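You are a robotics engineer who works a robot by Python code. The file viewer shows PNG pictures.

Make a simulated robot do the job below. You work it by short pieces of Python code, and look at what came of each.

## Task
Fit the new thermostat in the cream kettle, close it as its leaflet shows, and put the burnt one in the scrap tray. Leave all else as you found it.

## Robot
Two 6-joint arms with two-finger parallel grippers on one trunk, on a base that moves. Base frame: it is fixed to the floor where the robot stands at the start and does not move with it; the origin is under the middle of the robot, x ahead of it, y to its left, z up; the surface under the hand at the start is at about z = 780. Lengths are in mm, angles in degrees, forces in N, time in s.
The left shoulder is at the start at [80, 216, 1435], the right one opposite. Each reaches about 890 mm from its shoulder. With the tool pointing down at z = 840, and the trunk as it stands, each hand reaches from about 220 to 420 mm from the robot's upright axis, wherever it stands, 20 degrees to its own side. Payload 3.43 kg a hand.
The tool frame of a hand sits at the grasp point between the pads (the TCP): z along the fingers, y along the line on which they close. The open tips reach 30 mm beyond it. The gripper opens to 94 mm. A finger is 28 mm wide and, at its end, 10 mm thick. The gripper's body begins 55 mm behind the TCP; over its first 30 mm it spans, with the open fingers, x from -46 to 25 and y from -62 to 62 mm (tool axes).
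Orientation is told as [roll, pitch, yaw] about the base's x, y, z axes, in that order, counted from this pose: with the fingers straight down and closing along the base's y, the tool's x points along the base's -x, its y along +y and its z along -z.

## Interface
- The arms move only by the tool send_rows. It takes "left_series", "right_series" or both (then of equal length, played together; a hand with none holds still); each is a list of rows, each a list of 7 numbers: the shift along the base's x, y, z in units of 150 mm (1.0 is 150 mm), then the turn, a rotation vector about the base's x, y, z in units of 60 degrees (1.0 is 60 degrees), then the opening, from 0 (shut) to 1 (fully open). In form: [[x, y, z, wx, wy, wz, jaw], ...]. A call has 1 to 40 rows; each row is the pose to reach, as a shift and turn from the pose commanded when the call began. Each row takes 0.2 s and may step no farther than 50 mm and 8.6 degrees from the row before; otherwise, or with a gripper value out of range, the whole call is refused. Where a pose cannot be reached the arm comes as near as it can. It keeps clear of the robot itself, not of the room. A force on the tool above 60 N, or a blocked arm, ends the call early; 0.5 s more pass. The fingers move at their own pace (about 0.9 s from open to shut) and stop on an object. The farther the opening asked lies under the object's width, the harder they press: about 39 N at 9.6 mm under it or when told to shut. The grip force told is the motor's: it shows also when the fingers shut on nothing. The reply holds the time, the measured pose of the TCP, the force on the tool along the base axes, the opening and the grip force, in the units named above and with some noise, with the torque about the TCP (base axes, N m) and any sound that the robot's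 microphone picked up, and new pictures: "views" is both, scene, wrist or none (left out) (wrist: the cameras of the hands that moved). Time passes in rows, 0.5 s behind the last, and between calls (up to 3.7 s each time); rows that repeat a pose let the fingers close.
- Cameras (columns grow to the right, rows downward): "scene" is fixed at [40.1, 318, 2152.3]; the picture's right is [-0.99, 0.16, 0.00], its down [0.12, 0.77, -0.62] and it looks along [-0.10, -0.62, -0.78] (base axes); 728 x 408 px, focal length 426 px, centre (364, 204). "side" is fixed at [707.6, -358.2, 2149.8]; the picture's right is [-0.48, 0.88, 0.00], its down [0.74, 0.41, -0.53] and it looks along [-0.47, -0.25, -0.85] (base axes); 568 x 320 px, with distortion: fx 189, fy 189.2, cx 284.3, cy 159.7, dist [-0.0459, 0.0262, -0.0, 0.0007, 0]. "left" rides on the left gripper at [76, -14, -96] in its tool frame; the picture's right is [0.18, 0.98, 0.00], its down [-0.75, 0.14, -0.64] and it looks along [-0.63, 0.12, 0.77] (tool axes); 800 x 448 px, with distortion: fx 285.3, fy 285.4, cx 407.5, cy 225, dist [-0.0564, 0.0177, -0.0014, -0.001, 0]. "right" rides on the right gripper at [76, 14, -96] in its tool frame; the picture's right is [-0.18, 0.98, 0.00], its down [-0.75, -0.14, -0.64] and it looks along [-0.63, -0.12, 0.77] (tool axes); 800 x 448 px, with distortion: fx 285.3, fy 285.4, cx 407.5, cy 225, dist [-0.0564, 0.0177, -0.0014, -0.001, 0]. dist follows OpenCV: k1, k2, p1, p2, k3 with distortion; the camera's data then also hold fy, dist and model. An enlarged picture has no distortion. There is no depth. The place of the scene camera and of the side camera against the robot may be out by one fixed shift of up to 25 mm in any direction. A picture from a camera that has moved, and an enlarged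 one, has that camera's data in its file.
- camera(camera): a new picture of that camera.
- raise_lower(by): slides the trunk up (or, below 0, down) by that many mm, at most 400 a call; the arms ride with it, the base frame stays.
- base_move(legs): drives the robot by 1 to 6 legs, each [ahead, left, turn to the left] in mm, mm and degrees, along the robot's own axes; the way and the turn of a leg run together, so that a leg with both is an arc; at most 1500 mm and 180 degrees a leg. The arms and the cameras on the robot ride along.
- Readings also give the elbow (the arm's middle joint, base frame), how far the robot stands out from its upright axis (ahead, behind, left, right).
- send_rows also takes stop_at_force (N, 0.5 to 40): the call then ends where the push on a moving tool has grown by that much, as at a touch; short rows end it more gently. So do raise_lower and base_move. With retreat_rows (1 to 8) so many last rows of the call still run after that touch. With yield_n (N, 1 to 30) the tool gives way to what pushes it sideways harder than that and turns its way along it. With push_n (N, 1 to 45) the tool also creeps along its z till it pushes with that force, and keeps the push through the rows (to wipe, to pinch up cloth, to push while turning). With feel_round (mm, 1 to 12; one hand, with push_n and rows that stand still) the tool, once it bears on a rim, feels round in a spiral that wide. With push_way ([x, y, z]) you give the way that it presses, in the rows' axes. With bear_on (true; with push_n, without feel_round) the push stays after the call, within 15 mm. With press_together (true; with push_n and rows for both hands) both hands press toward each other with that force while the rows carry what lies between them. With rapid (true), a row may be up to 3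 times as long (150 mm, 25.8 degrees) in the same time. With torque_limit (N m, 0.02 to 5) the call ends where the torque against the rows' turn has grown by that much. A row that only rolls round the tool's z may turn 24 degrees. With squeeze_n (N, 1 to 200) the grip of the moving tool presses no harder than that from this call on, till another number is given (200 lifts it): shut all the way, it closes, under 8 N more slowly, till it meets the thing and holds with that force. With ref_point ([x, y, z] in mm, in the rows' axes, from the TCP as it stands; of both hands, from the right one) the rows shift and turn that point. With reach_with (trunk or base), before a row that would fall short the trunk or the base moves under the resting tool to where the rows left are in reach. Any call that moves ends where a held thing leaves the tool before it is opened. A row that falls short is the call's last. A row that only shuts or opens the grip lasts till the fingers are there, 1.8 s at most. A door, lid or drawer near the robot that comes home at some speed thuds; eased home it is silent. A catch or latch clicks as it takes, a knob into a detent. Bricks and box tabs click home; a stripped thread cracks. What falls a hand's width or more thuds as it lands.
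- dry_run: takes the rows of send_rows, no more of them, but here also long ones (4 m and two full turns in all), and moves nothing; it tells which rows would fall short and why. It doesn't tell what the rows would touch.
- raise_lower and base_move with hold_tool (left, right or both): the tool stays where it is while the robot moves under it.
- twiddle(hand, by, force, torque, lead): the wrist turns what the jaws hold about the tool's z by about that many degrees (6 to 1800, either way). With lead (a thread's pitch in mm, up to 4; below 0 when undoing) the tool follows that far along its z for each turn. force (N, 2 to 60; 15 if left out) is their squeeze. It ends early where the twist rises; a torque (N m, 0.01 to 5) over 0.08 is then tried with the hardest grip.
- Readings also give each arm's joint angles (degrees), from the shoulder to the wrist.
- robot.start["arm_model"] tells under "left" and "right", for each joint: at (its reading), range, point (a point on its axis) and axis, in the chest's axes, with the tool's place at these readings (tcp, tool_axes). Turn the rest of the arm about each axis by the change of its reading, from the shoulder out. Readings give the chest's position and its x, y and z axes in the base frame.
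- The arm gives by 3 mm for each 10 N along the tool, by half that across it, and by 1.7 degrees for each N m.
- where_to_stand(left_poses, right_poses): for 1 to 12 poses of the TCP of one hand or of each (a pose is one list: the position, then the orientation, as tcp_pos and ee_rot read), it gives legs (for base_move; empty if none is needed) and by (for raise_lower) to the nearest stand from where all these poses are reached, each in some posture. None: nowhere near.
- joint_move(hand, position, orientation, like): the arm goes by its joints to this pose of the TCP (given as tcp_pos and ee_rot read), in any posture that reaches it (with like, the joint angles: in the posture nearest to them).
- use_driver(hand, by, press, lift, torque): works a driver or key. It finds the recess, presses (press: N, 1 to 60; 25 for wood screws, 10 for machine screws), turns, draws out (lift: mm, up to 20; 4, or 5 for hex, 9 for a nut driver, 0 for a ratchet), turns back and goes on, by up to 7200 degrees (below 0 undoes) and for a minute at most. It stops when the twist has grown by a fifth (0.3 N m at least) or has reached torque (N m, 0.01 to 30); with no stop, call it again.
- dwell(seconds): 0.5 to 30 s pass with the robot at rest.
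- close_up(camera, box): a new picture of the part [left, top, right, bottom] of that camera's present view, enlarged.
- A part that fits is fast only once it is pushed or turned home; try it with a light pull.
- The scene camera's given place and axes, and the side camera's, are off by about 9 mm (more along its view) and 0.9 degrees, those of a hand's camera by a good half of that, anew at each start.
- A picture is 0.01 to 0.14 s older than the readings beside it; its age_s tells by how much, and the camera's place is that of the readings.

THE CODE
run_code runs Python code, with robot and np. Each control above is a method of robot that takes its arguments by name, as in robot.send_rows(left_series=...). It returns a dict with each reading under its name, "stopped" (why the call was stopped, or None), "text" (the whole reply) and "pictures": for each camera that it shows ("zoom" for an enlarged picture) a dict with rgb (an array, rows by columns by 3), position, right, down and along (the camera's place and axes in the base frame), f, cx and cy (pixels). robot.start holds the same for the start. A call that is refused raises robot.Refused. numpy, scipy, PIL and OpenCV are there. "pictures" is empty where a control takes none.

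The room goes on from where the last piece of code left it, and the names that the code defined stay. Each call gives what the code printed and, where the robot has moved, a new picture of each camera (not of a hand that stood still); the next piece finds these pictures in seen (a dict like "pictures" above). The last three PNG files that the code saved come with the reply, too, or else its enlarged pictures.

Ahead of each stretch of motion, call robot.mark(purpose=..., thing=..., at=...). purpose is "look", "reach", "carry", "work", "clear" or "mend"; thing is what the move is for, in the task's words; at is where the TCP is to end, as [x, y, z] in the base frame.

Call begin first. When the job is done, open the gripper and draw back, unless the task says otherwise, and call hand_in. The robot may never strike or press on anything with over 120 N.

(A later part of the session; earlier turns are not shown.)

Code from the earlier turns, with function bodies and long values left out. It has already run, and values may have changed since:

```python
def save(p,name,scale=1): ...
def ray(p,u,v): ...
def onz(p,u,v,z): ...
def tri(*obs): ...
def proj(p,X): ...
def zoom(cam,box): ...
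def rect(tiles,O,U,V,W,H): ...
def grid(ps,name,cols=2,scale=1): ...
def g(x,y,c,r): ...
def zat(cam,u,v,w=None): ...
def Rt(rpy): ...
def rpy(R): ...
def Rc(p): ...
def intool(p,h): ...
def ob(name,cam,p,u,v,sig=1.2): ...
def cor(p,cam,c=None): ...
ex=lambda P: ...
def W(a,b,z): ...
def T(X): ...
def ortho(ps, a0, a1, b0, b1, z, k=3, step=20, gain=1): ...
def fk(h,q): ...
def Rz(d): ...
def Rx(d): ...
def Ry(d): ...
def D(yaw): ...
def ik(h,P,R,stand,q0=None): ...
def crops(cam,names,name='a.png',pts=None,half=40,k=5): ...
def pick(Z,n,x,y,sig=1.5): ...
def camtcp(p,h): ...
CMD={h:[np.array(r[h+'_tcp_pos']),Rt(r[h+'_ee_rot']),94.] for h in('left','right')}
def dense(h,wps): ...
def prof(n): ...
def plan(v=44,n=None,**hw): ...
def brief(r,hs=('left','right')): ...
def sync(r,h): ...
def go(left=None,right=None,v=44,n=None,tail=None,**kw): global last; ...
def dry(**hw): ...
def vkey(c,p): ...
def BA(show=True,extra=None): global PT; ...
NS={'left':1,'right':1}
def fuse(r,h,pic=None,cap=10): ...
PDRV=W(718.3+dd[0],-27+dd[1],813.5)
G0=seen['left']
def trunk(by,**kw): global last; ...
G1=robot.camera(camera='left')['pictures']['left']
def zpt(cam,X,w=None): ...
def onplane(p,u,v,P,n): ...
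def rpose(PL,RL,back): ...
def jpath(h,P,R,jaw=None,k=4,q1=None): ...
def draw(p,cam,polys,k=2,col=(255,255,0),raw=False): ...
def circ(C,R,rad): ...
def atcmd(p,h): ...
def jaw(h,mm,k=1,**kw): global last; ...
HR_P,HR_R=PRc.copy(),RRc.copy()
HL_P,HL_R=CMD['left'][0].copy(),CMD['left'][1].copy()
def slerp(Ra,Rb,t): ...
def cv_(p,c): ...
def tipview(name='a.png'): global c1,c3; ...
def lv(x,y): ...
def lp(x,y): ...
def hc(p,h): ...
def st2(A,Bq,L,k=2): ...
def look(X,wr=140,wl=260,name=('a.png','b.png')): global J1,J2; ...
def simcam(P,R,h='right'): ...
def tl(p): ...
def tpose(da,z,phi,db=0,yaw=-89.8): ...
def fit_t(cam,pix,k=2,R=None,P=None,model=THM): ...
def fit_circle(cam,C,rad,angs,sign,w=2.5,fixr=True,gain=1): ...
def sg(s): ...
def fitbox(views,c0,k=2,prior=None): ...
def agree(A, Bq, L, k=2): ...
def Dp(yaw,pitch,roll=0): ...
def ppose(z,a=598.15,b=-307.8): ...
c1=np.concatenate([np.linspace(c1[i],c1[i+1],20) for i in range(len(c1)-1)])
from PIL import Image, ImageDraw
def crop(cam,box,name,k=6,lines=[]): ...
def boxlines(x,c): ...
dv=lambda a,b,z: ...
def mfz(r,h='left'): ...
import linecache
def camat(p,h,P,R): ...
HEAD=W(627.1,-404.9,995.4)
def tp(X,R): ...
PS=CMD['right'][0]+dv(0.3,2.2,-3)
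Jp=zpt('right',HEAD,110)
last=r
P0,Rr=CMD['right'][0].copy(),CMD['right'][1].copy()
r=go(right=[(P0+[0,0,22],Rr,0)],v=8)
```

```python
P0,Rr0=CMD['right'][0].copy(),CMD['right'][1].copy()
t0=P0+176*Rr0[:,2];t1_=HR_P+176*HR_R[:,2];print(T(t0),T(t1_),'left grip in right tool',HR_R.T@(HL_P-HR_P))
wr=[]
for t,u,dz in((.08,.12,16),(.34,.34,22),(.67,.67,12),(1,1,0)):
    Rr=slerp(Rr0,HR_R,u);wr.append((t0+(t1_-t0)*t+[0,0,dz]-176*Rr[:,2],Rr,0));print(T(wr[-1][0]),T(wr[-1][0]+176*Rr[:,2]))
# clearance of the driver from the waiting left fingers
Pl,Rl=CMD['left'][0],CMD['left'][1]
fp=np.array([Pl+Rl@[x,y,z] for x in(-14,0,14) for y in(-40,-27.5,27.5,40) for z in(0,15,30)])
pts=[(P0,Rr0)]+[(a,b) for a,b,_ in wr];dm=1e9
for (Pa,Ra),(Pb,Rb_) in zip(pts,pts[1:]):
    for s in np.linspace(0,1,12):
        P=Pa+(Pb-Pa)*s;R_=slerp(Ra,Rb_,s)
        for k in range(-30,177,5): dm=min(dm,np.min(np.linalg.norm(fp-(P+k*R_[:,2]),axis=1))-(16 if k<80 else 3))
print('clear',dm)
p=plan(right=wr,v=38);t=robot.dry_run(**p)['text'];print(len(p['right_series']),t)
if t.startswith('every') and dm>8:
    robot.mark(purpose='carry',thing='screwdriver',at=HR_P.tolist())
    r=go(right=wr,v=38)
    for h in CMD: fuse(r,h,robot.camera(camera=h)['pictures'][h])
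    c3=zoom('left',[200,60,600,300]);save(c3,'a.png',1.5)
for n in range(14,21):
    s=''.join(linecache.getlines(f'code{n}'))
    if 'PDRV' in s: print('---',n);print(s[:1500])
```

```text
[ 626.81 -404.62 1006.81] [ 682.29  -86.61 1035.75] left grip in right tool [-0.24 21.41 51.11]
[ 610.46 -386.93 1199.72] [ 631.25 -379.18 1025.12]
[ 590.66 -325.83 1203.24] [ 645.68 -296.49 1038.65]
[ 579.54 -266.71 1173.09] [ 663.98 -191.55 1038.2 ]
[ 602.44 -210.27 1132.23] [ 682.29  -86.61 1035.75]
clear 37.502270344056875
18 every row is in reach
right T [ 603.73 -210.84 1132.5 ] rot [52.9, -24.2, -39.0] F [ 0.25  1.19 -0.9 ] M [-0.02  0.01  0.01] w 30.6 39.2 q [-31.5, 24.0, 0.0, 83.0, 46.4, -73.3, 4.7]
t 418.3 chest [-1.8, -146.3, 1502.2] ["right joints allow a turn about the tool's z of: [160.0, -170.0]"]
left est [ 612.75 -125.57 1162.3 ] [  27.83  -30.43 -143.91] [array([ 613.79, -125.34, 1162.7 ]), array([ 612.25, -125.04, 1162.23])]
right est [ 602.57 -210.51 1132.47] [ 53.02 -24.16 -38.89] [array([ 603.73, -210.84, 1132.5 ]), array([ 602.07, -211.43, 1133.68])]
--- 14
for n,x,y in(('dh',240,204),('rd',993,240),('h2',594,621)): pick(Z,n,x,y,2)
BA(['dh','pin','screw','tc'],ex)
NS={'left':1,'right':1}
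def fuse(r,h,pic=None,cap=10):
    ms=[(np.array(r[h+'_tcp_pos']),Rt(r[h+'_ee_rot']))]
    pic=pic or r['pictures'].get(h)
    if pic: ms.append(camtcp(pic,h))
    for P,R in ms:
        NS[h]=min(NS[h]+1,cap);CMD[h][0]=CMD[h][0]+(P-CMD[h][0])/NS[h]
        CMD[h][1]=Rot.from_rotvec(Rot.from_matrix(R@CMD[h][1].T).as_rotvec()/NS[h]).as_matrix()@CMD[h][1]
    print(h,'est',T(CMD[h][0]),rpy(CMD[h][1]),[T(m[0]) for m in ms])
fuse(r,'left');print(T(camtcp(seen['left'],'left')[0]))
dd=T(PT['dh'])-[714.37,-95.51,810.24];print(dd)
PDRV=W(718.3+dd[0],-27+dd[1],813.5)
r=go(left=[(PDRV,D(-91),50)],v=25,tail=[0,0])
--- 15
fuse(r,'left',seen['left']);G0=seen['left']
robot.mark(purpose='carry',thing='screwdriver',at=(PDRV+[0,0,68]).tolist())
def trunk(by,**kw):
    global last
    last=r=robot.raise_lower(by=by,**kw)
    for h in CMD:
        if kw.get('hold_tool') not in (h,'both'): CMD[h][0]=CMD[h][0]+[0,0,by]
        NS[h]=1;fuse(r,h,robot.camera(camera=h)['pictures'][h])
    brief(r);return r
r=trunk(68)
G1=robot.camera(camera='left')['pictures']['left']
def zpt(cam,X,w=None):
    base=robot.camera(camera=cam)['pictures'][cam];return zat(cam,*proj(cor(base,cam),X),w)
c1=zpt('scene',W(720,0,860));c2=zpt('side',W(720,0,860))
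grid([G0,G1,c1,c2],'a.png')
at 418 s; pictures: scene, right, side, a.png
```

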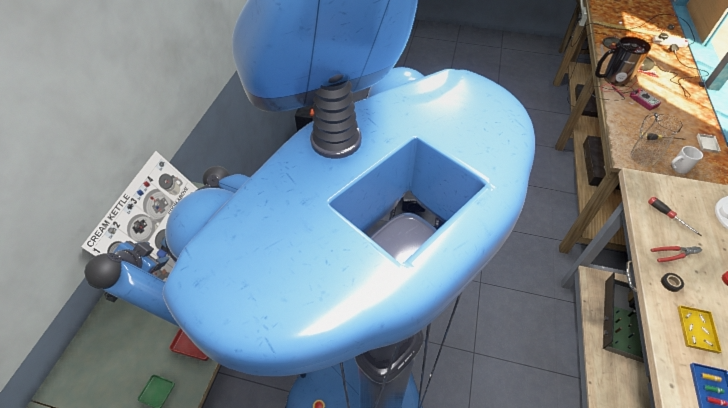

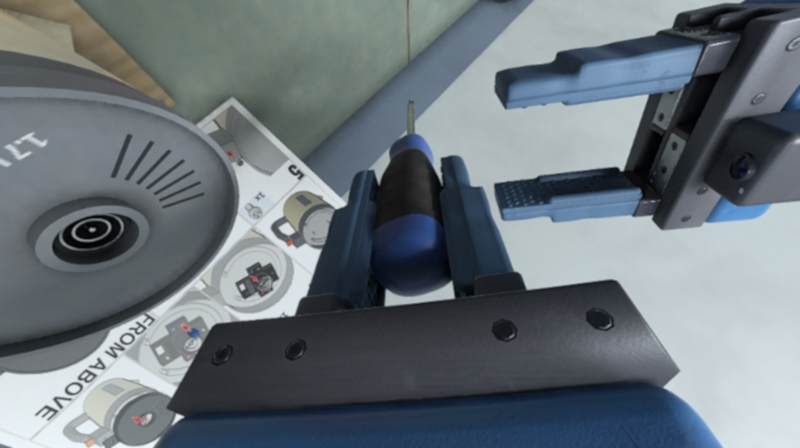

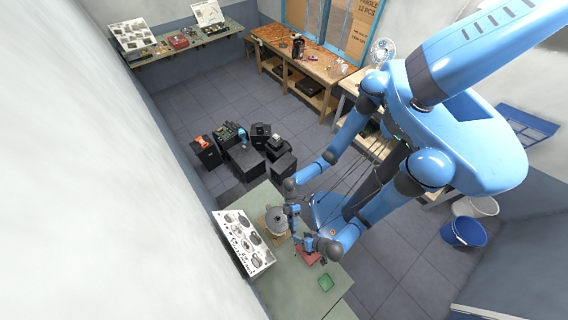

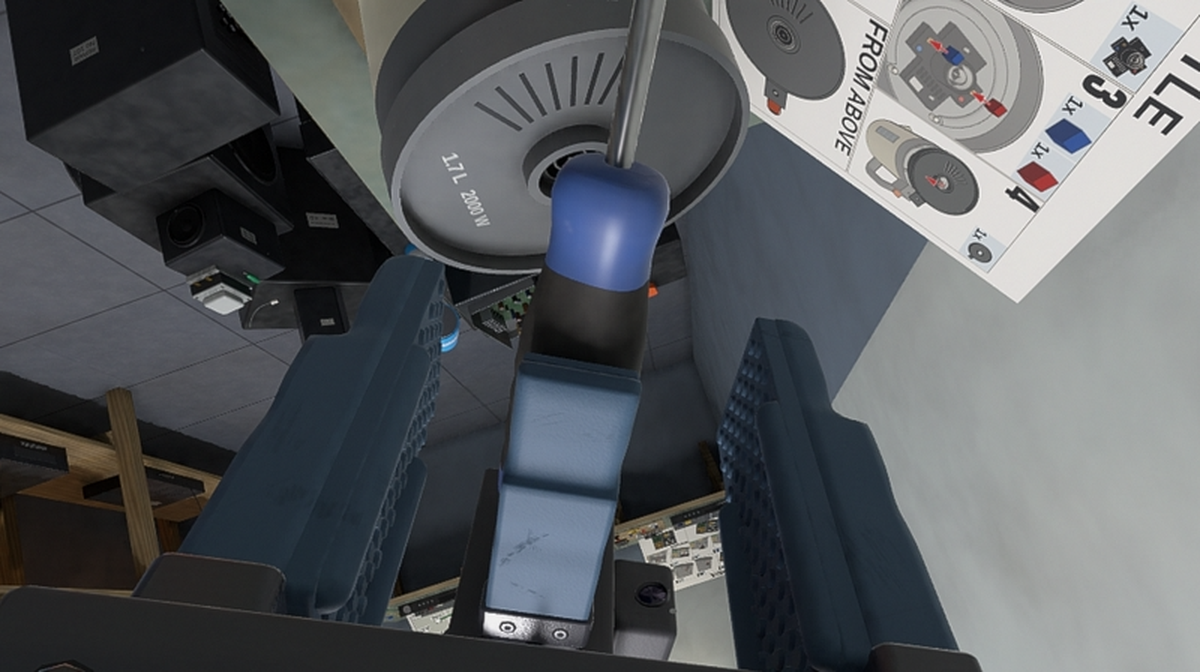

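```python
robot.mark(purpose='reach',thing='screwdriver',at=HL_P.tolist())
r=go(left=[(HL_P,HL_R,50)],v=22,tail=[0,0],squeeze_n=200);brief(r,['right'])
Gn=robot.camera(camera='left')['pictures']['left']
grid([G0,G1,Gn,robot.camera(camera='right')['pictures']['right']],'a.png')
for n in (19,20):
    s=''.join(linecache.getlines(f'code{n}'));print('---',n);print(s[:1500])
```

```text
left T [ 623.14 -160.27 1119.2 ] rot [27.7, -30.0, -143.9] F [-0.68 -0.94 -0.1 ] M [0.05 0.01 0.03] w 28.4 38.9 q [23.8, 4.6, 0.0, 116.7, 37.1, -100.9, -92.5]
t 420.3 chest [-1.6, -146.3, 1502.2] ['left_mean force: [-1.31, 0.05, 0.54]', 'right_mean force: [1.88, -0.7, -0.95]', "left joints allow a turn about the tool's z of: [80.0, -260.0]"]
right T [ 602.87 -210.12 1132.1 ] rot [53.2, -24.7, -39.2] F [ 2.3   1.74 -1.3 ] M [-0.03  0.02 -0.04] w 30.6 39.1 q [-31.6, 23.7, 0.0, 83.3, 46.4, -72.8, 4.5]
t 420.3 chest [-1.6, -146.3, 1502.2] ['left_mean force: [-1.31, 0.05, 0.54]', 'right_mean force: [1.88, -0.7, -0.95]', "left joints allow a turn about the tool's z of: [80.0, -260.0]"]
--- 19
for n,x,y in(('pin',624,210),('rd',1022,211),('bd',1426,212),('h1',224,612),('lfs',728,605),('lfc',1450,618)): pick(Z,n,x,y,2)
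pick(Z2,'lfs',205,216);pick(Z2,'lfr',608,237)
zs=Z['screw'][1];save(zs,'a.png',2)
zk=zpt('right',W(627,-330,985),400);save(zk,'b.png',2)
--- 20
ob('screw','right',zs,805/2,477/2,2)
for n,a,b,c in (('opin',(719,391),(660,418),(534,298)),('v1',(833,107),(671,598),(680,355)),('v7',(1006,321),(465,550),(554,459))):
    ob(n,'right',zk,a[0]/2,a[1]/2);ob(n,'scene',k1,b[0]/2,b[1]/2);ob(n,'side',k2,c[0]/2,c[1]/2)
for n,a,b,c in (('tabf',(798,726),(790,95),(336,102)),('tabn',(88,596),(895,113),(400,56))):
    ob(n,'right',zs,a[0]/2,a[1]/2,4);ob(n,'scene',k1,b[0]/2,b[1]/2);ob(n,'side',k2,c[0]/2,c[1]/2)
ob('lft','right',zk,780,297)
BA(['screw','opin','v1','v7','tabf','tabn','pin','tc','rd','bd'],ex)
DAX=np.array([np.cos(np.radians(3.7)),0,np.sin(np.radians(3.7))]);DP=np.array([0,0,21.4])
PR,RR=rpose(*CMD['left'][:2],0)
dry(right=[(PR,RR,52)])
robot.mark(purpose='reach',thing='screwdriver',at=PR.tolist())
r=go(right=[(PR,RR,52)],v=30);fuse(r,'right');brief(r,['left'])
at 420 s; pictures: scene, left, side, a.png
```

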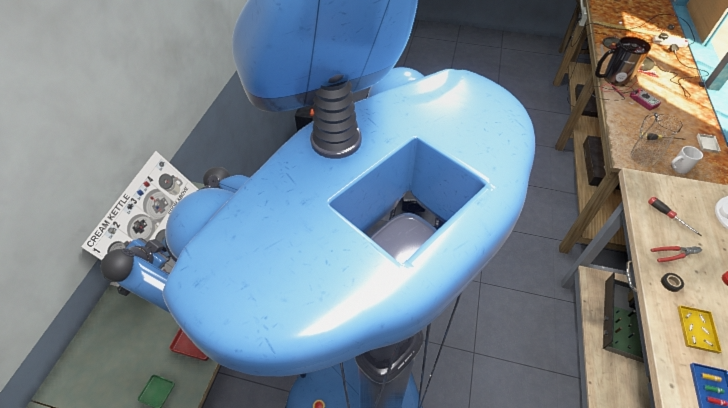

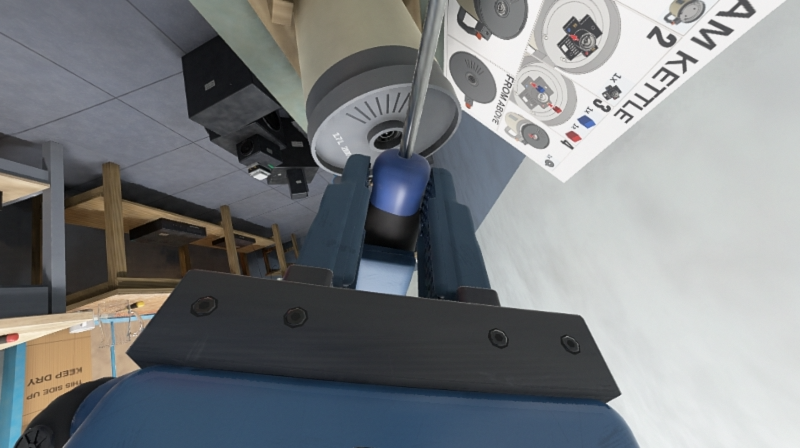

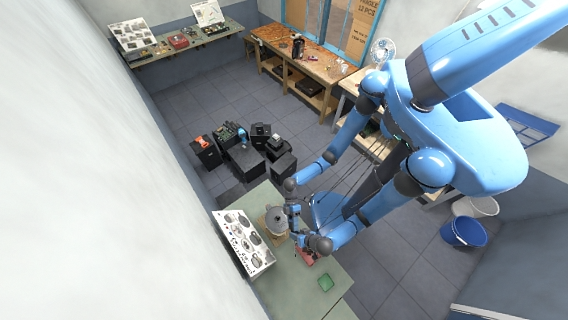

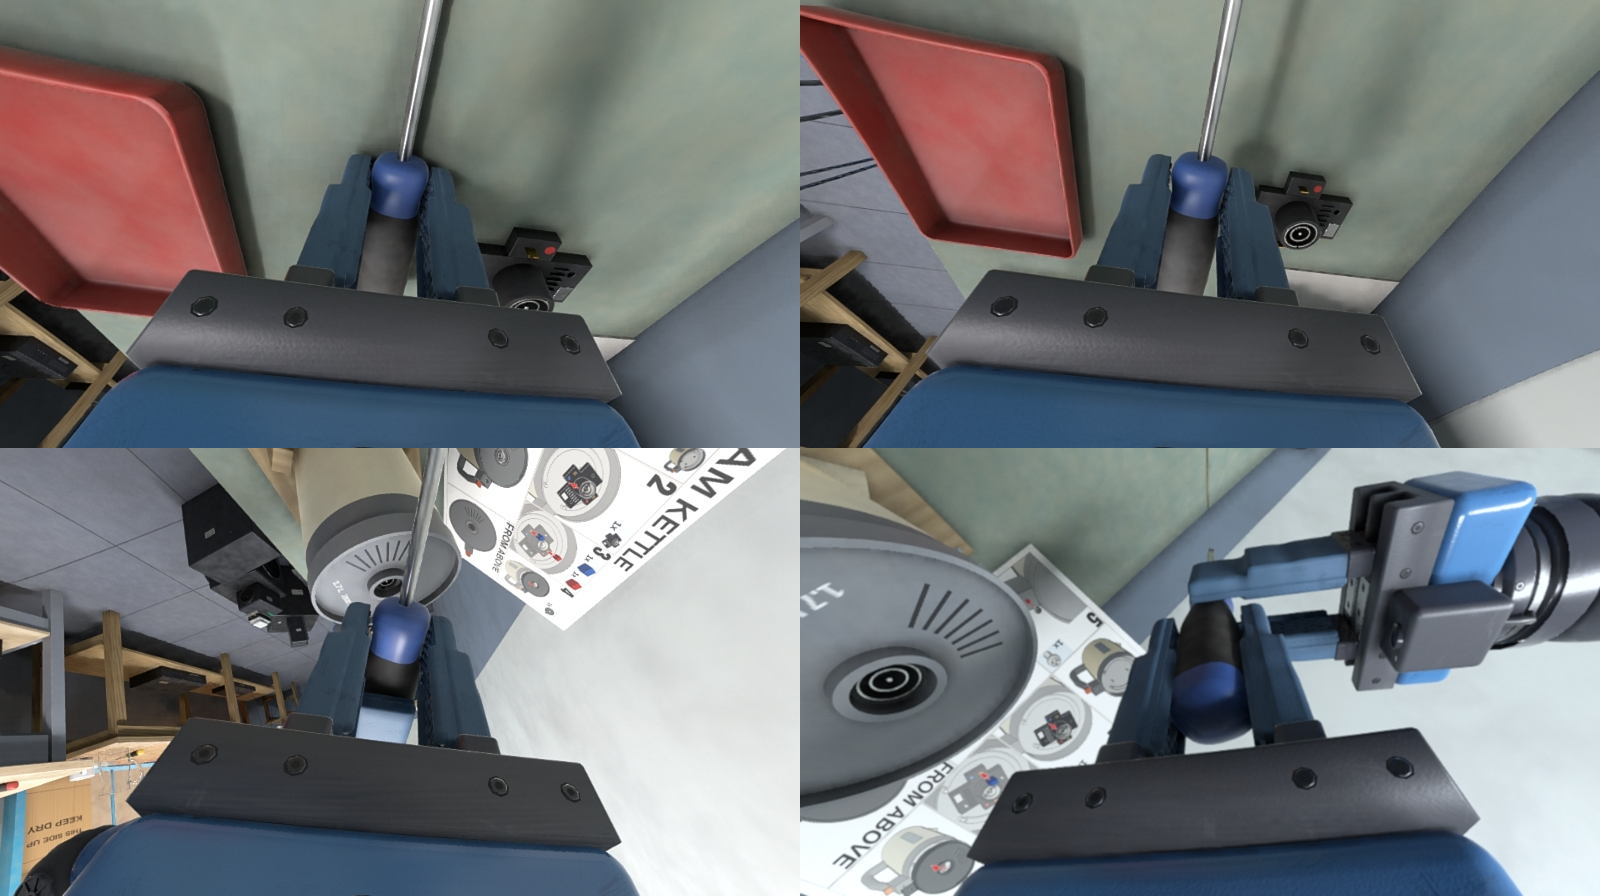

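```python
PRc,RRc=CMD['right'][0].copy(),CMD['right'][1].copy();PLc,RLc=CMD['left'][0].copy(),CMD['left'][1].copy()
PRest=W(560,-450,1170)
robot.mark(purpose='clear',thing='screwdriver',at=PRest.tolist())
r=jaw('right',52)
r=go(right=[(PRc-80*RRc[:,2],RRc,52)],v=32);brief(r,['left'])
assert r['left_width']>25
wl=[(W(655,-105,1065),slerp(RLc,D(-91),.5),0),(W(692,-50,980),slerp(RLc,D(-91),.9),0),(PDRV+[0,0,52],D(-91),0)]
wr=[(W(555,-350,1182),slerp(RRc,D(20),.5),52),(PRest,D(20),52)]
p=plan(left=wl,right=wr,v=38);t=robot.dry_run(**p)['text'];print(len(p['left_series']),t)
if t.startswith('every'):
    robot.mark(purpose='carry',thing='screwdriver',at=PDRV.tolist())
    r=go(left=wl,right=wr,v=38)
    r=trunk(-44)
    Gn=robot.camera(camera='left')['pictures']['left'];grid([G0,Gn],'a.png')
```

```text
right T [ 603.62 -211.1  1131.1 ] rot [53.2, -24.6, -39.2] F [ 0.37 -0.6   0.1 ] M [-0.01  0.02 -0.03] w 51.6 0.1 q [-31.5, 23.8, 0.0, 83.1, 46.5, -72.8, 4.4]
t 421.0 chest [-1.7, -146.3, 1502.2] ['left_mean force: [-0.33, -0.33, -0.5]', 'right_mean force: [0.55, 0.42, -0.37]', "right joints allow a turn about the tool's z of: [160.0, -170.0]"]
right T [ 564.66 -267.08 1174.4 ] rot [53.2, -24.7, -39.3] F [0.64 0.27 0.1 ] M [-0.03 -0.01  0.  ] w 51.6 0.0 q [-24.6, 20.0, 0.0, 97.0, 48.4, -84.4, 7.6]
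t 422.1 chest [-2.0, -146.4, 1502.2] ["right joints allow a turn about the tool's z of: [160.0, -180.0]"]
left T [ 623.05 -160.31 1119.2 ] rot [27.7, -30.0, -143.9] F [-0.25  0.33 -0.4 ] M [ 0.02 -0.01  0.03] w 28.6 38.9 q [23.8, 4.6, 0.0, 116.7, 37.1, -100.9, -92.5]
t 422.1 chest [-2.0, -146.4, 1502.2] ["right joints allow a turn about the tool's z of: [160.0, -180.0]"]
12 right hand would fall short: row 8, 9, 10, 11, 12 (row 8: joint 5 at its end (1 is at the shoulder); short by 19.0 mm and 6.0 degrees; no clear posture reaches the last pose from here; it does with the base -71.0 mm ahead and 71.0 to the left; it does with the tool turned by [-15.0, 1.0, 0.0] degrees about the base axes; with reach_with the robot looks for a place from which the rows are in reach)
at 422 s; pictures: scene, right, side
```

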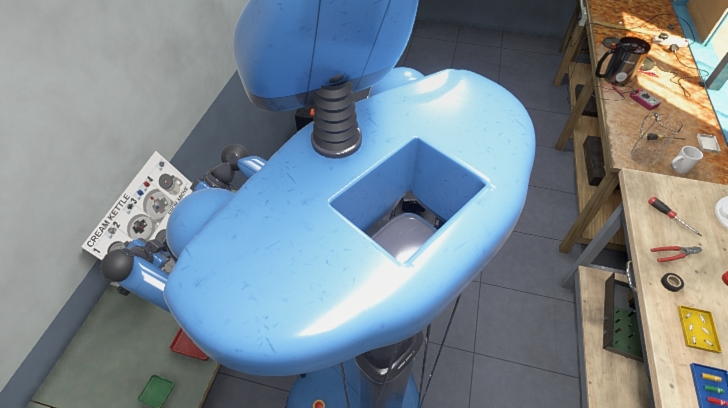

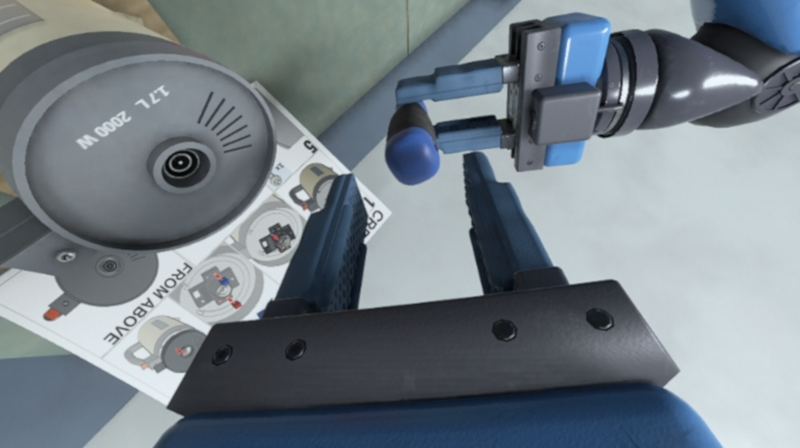

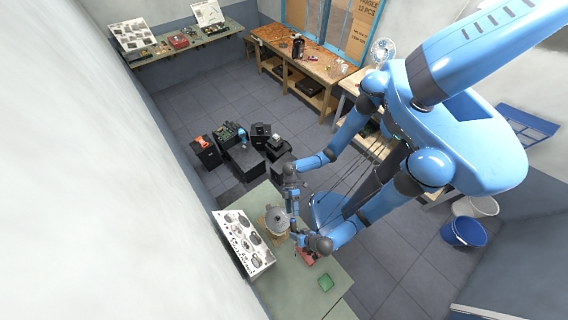

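```python
PRest=W(510,-420,1200)
wr=[(PRest,RRc,52)]
p=plan(left=wl,right=wr,v=38);t=robot.dry_run(**p)['text'];print(len(p['left_series']),t)
if t.startswith('every'):
    robot.mark(purpose='carry',thing='screwdriver',at=PDRV.tolist())
    r=go(left=wl,right=wr,v=38)
    r=trunk(-42)
    Gn=robot.camera(camera='left')['pictures']['left'];grid([G0,Gn],'a.png')
```

```text
12 every row is in reach
left T [718.51 -29.57 866.  ] rot [0.1, 0.0, -114.2] F [-0.13  0.05 -0.1 ] M [-0.01 -0.02  0.05] w 28.6 39.2 q [26.1, 25.7, 0.0, 48.6, 0.0, -74.2, -86.6]
right T [ 510.37 -421.45 1197.3 ] rot [53.3, -24.6, -39.2] F [-0.59 -0.14 -0.4 ] M [0.02 0.02 0.  ] w 51.6 0.0 q [-3.9, 20.1, 0.0, 101.4, 58.3, -101.5, 0.4]
t 425.0 chest [-1.9, -146.2, 1502.2] ["left joints allow a turn about the tool's z of: [80.0, -250.0]", "right joints allow a turn about the tool's z of: [170.0, -170.0]"]
left est [718.62 -28.51 823.71] [   0.04   -0.08 -114.12] [array([719.08, -29.88, 824.1 ]), array([718.27, -27.73, 823.52])]
right est [ 509.42 -420.17 1157.32] [ 53.1  -24.48 -39.03] [array([ 509.93, -420.66, 1157.1 ]), array([ 508.35, -419.83, 1156.87])]
left T [719.08 -29.88 824.1 ] rot [0.0, -0.1, -114.2] F [-0.85 -0.04  0.  ] M [-0.01 -0.03  0.  ] w 28.6 39.0 q [26.1, 25.8, 0.0, 48.6, 0.1, -74.3, -86.6]
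right T [ 509.93 -420.66 1157.1 ] rot [53.2, -24.7, -39.2] F [-0.26  0.11 -0.1 ] M [-0.01 -0.    0.  ] w 51.6 0.0 q [-3.9, 20.1, 0.0, 101.4, 58.3, -101.6, 0.4]
t 426.1 chest [-3.6, -147.2, 1461.5] []
at 426 s; pictures: scene, right, left, side, a.png
```

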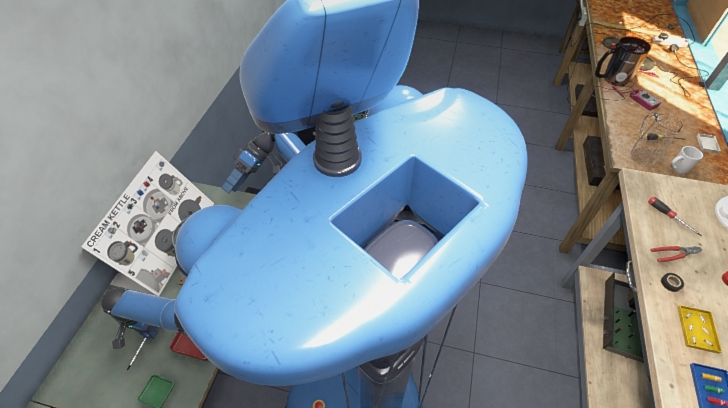

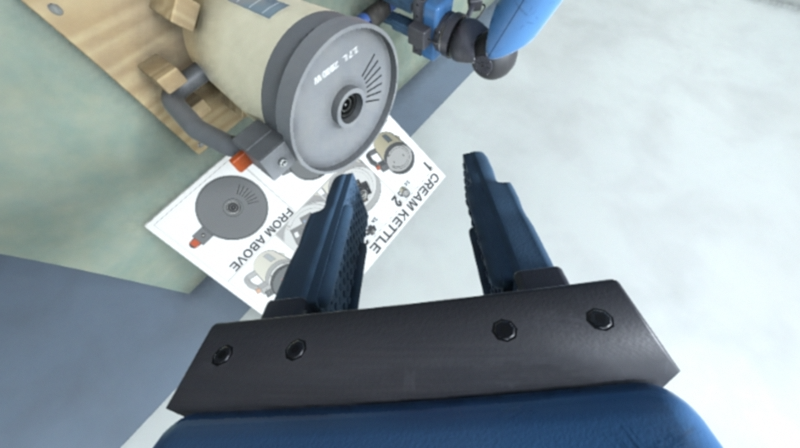

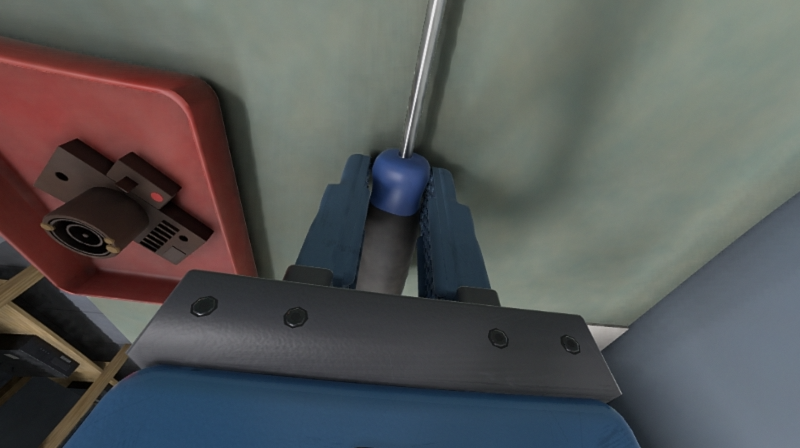

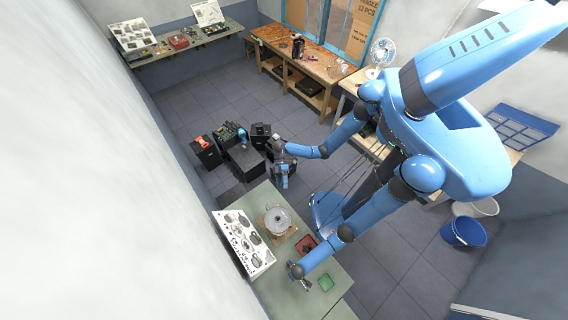

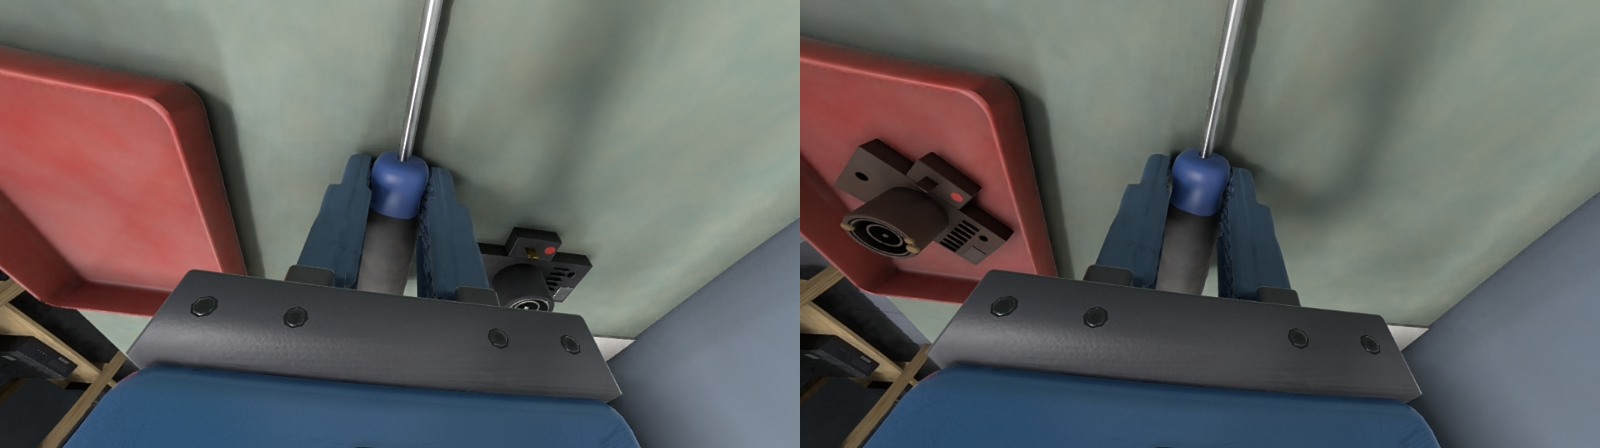

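```python
r=go(left=[(PDRV-[0,0,1.5],D(-91),0)],v=3,stop_at_force=2.5)
assert r['left_tcp_pos'][2]<819
PEnd=W(620,10,1030)
robot.mark(purpose='clear',thing='screwdriver',at=PEnd.tolist())
r=jaw('left',52)
Gn=robot.camera(camera='left')['pictures']['left'];grid([G0,Gn],'a.png')
```

```text
STOPPED stopped in row 6 (left hand): the force on the tool changed by as much as was asked; the commanded pose now lies on the row's line, as far along as the tool got
left T [719.17 -29.07 816.9 ] rot [0.0, 0.0, -114.2] F [-0.42  0.47 -0.5 ] M [-0.03  0.05  0.04] w 28.5 39.3 q [26.2, 26.7, 0.0, 45.5, 0.1, -72.1, -86.7]
t 427.8 chest [-3.5, -147.6, 1461.5] ["left joints allow a turn about the tool's z of: [80.0, -250.0]", "stopped in row 6 (left hand): the force on the tool changed by as much as was asked; the commanded pose now lies on the row's line, as far along as the tool got"]
left T [719.65 -29.19 817.2 ] rot [0.0, 0.0, -114.2] F [-0.16 -1.16  0.  ] M [-0.02 -0.01 -0.01] w 51.5 0.0 q [26.2, 26.7, 0.0, 45.4, 0.0, -72.1, -86.6]
t 428.7 chest [-3.3, -147.5, 1461.5] ['left_mean force: [-0.31, -0.1, 0.06]', 'right_mean force: [0.32, -0.29, 0.04]', "left joints allow a turn about the tool's z of: [80.0, -250.0]"]
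at 429 s; pictures: scene, left, side, a.png
```

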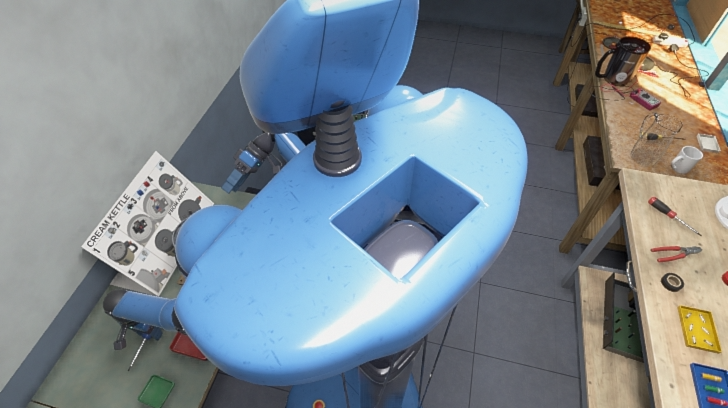

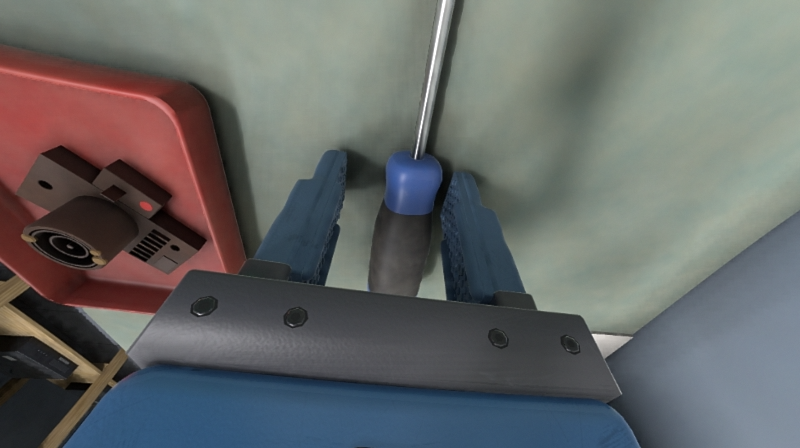

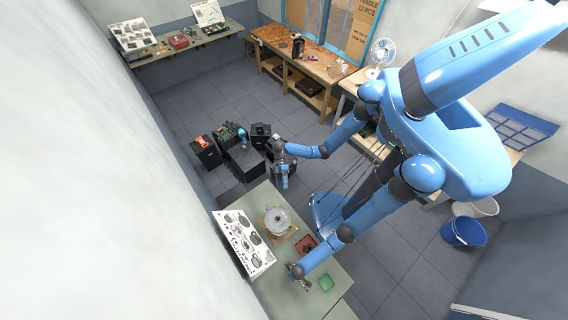

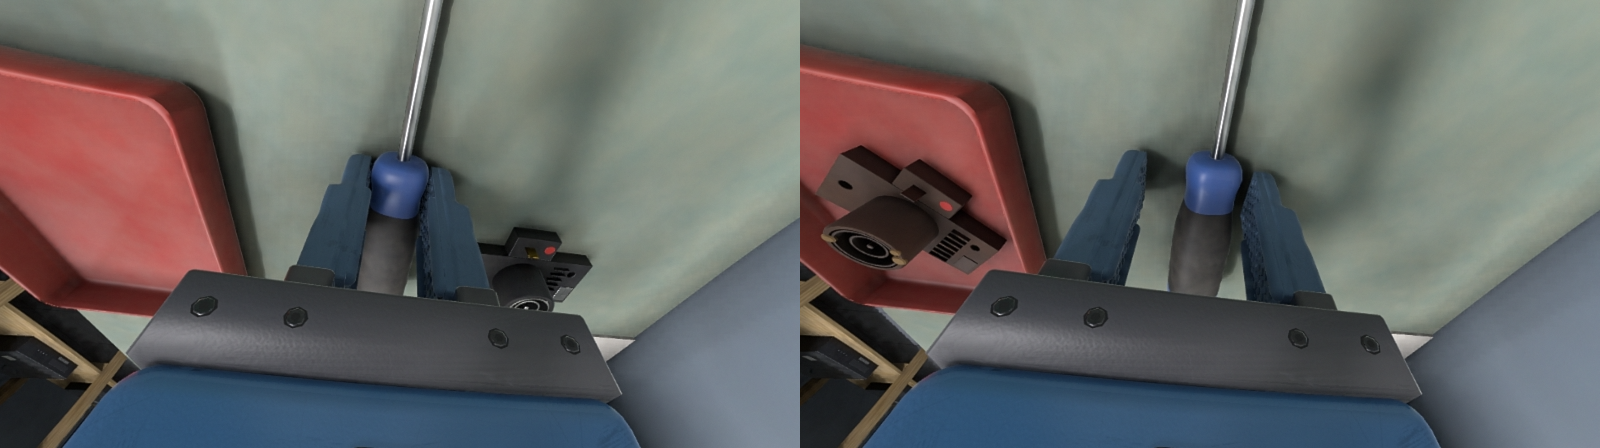

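```python
def bluec(p):
    im=p['rgb'][140:225,340:470].astype(int);m=(im[...,2]-im[...,1]>38)&(im[...,2]-im[...,0]>45)
    ys,xs=np.nonzero(m);return np.array([xs.mean()+340,ys.mean()+140,m.sum()])
Gm=robot.camera(camera='left')['pictures']['left'];print(bluec(G0),bluec(Gn),bluec(Gm))
wl=[(CMD['left'][0]+[0,0,45],None,52),(W(680,-15,940),None,60),(PEnd,None,60)]
p=plan(left=wl,v=40);t=robot.dry_run(**p)['text'];print(t)
if t.startswith('every') and abs(bluec(Gm)[0]-bluec(G0)[0])<19:
    r=go(left=wl,v=40)
grid([Gm,robot.camera(camera='left')['pictures']['left']],'a.png')
```

```text
[ 398.76  180.53 1417.  ] [ 410.65  181.96 1958.  ] [ 410.76  181.99 1945.  ]
left hand would fall short: row 8, 9 (row 8: joint 5 at its end (1 is at the shoulder); short by 20.0 mm and 0.0 degrees; no clear posture reaches the last pose from here; it does with the base -100.0 mm ahead and 0.0 to the left; it does with the tool turned by [5.0, -14.0, 0.0] degrees about the base axes; with reach_with the robot looks for a place from which the rows are in reach)
at 429 s; pictures: scene, side, a.png
```

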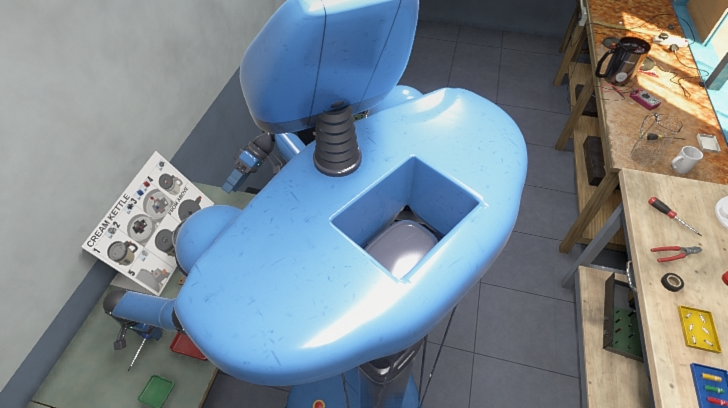

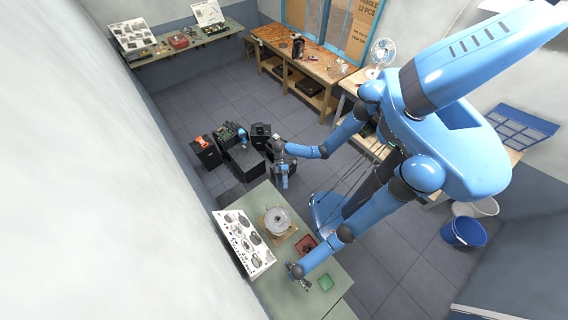

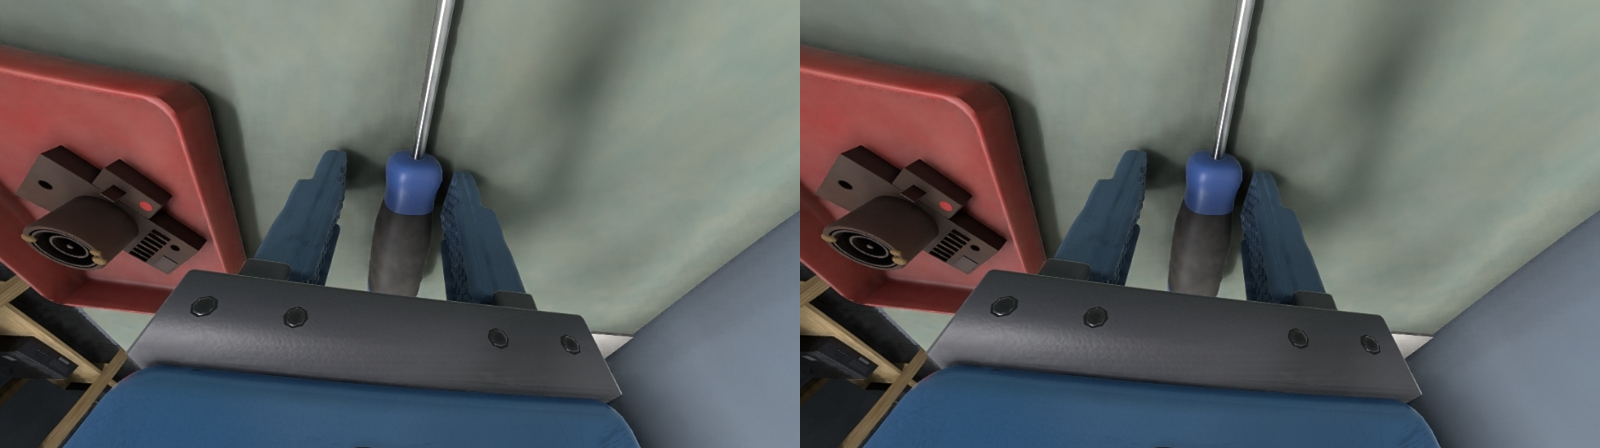

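```python
PEnd=W(700,-20,1010)
wl=[(CMD['left'][0]+[0,0,45],None,52),(PEnd,None,60)]
p=plan(left=wl,v=40);t=robot.dry_run(**p)['text'];print(t)
if t.startswith('every'):
    robot.mark(purpose='clear',thing='screwdriver',at=PEnd.tolist())
    r=go(left=wl,v=40)
    s0=robot.start['pictures']['side']['rgb'];s1=robot.camera(camera='side')['pictures']['side']['rgb']
    up=lambda a: np.array(Image.fromarray(a[170:320,200:370]).resize((850,750),Image.LANCZOS))
    grid([up(s0),up(s1)],'a.png')
    save(zpt('right',W(627,-350,965),260),'b.png',2)
    save(zoom('side',[200,170,370,320]),'c.png',2)
```

```text
every row is in reach
left T [ 699.93  -17.6  1009.5 ] rot [0.1, 0.1, -114.2] F [ 0.59 -0.62  0.4 ] M [0.01 0.03 0.02] w 60.4 0.1 q [27.2, 19.9, 0.0, 91.6, -0.1, -111.4, -87.7]
t 430.8 chest [-3.3, -147.4, 1461.5] ["left joints allow a turn about the tool's z of: [80.0, -260.0]"]
at 431 s; pictures: scene, left, side, a.png, b.png, c.png
```

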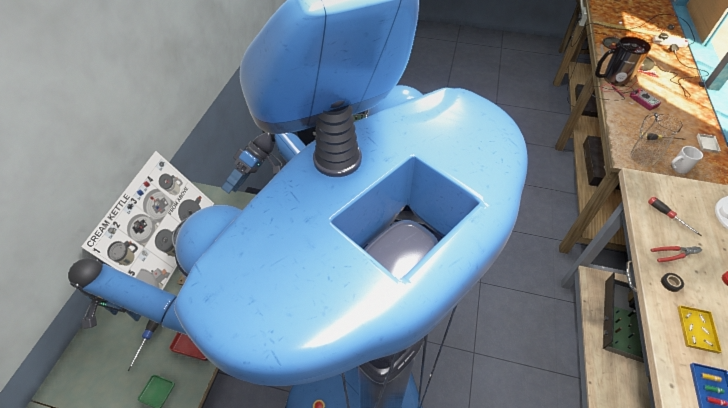

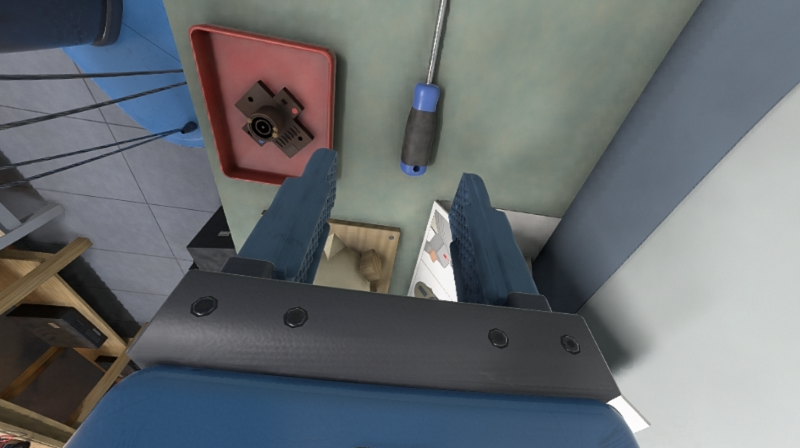

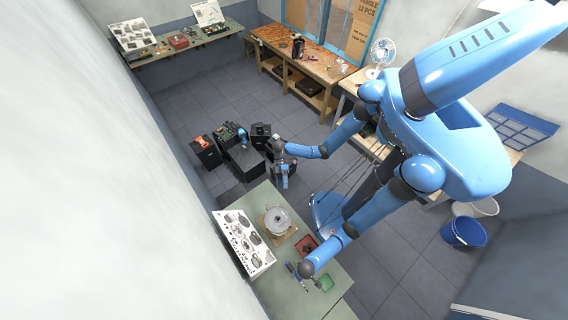

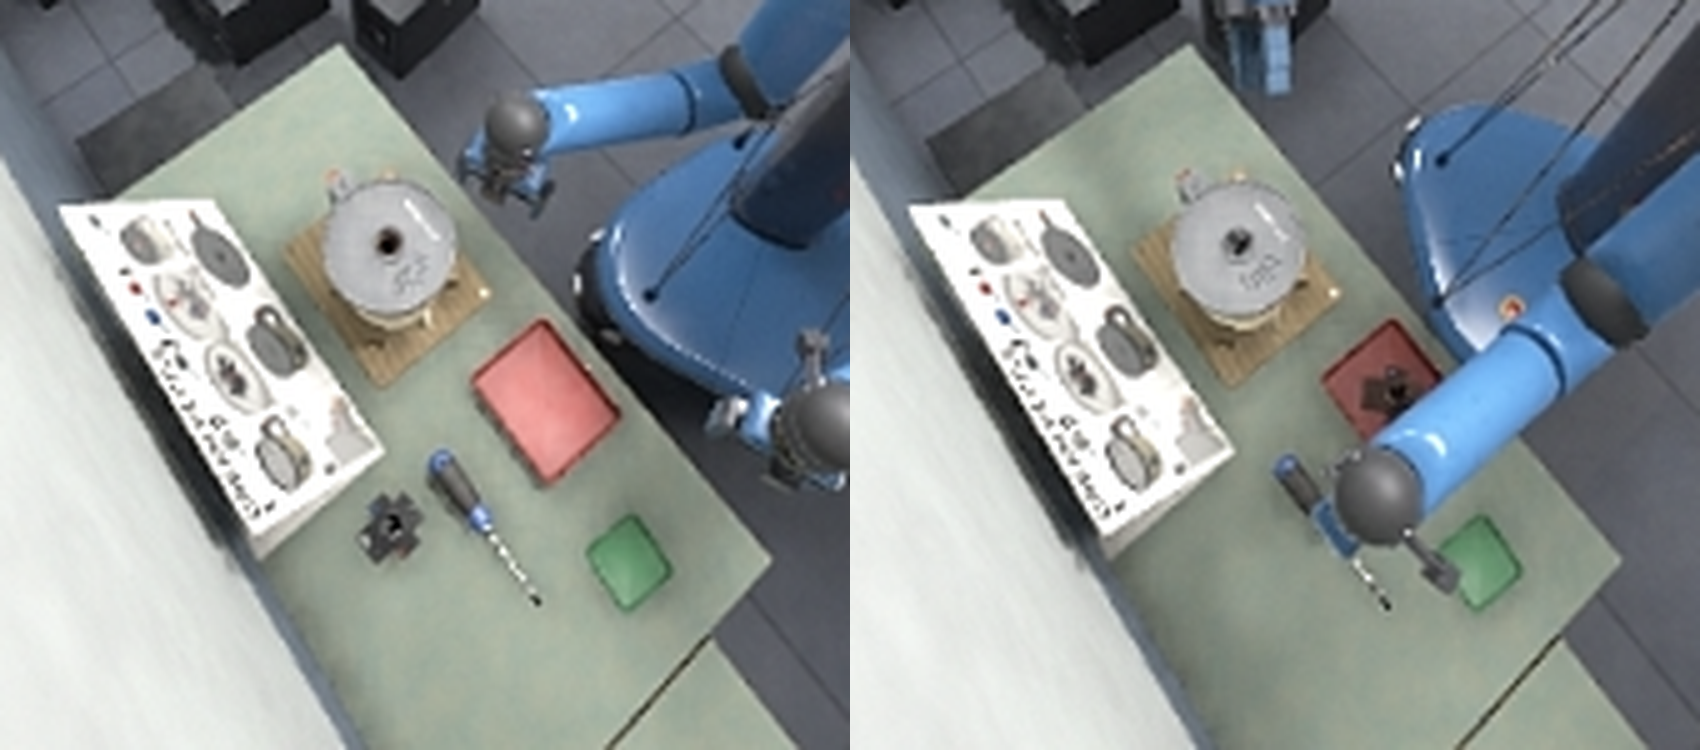

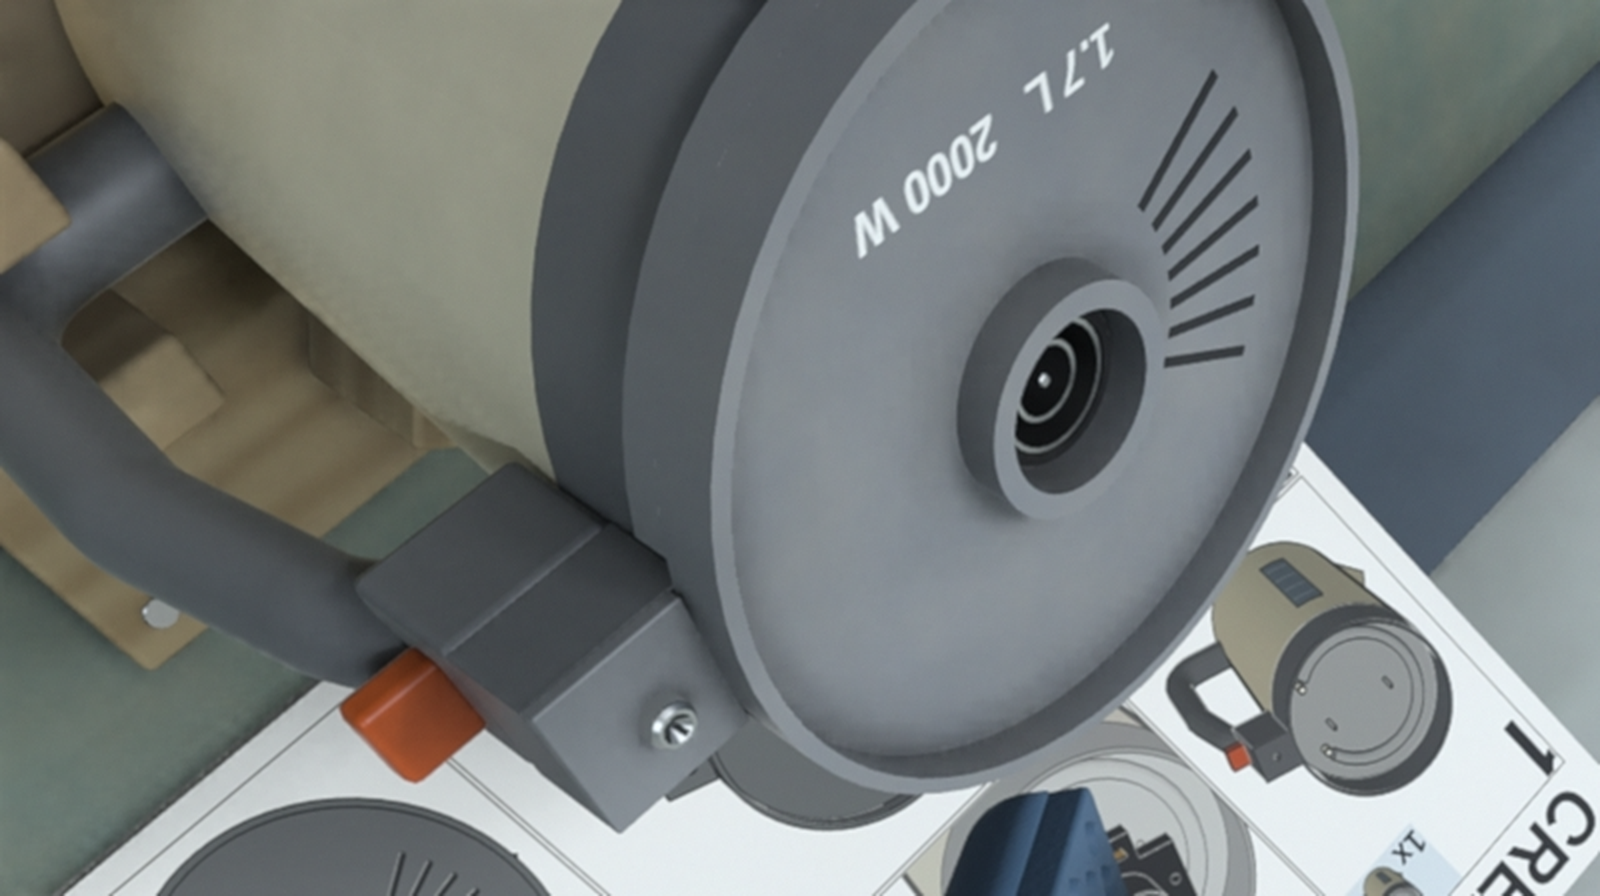

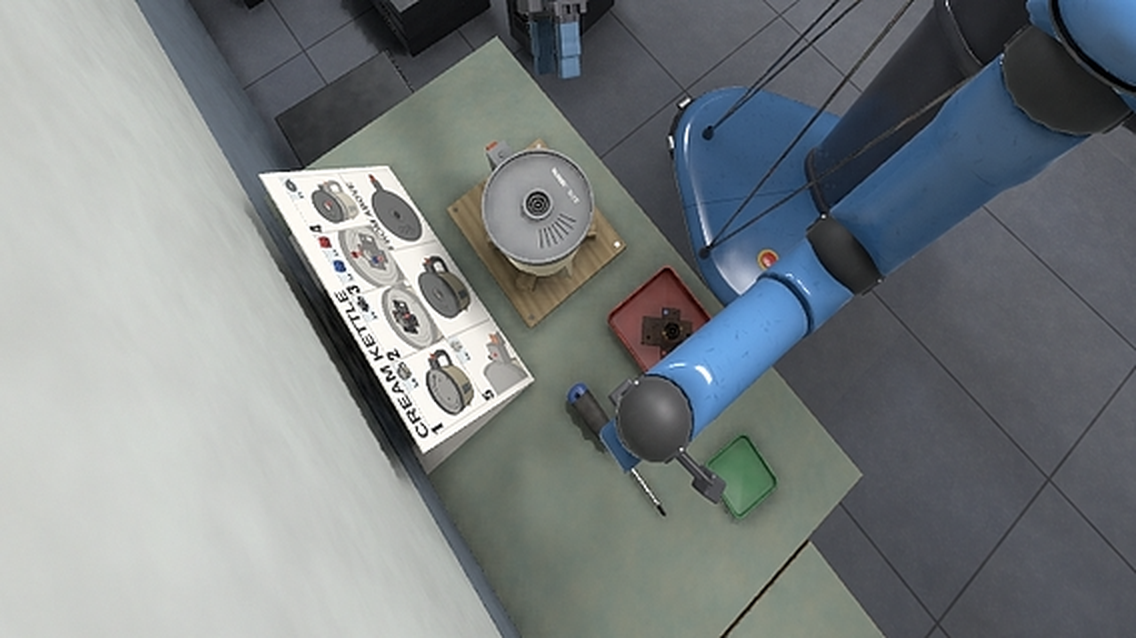

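Request:
hand_in()

```text
Handed in.
```

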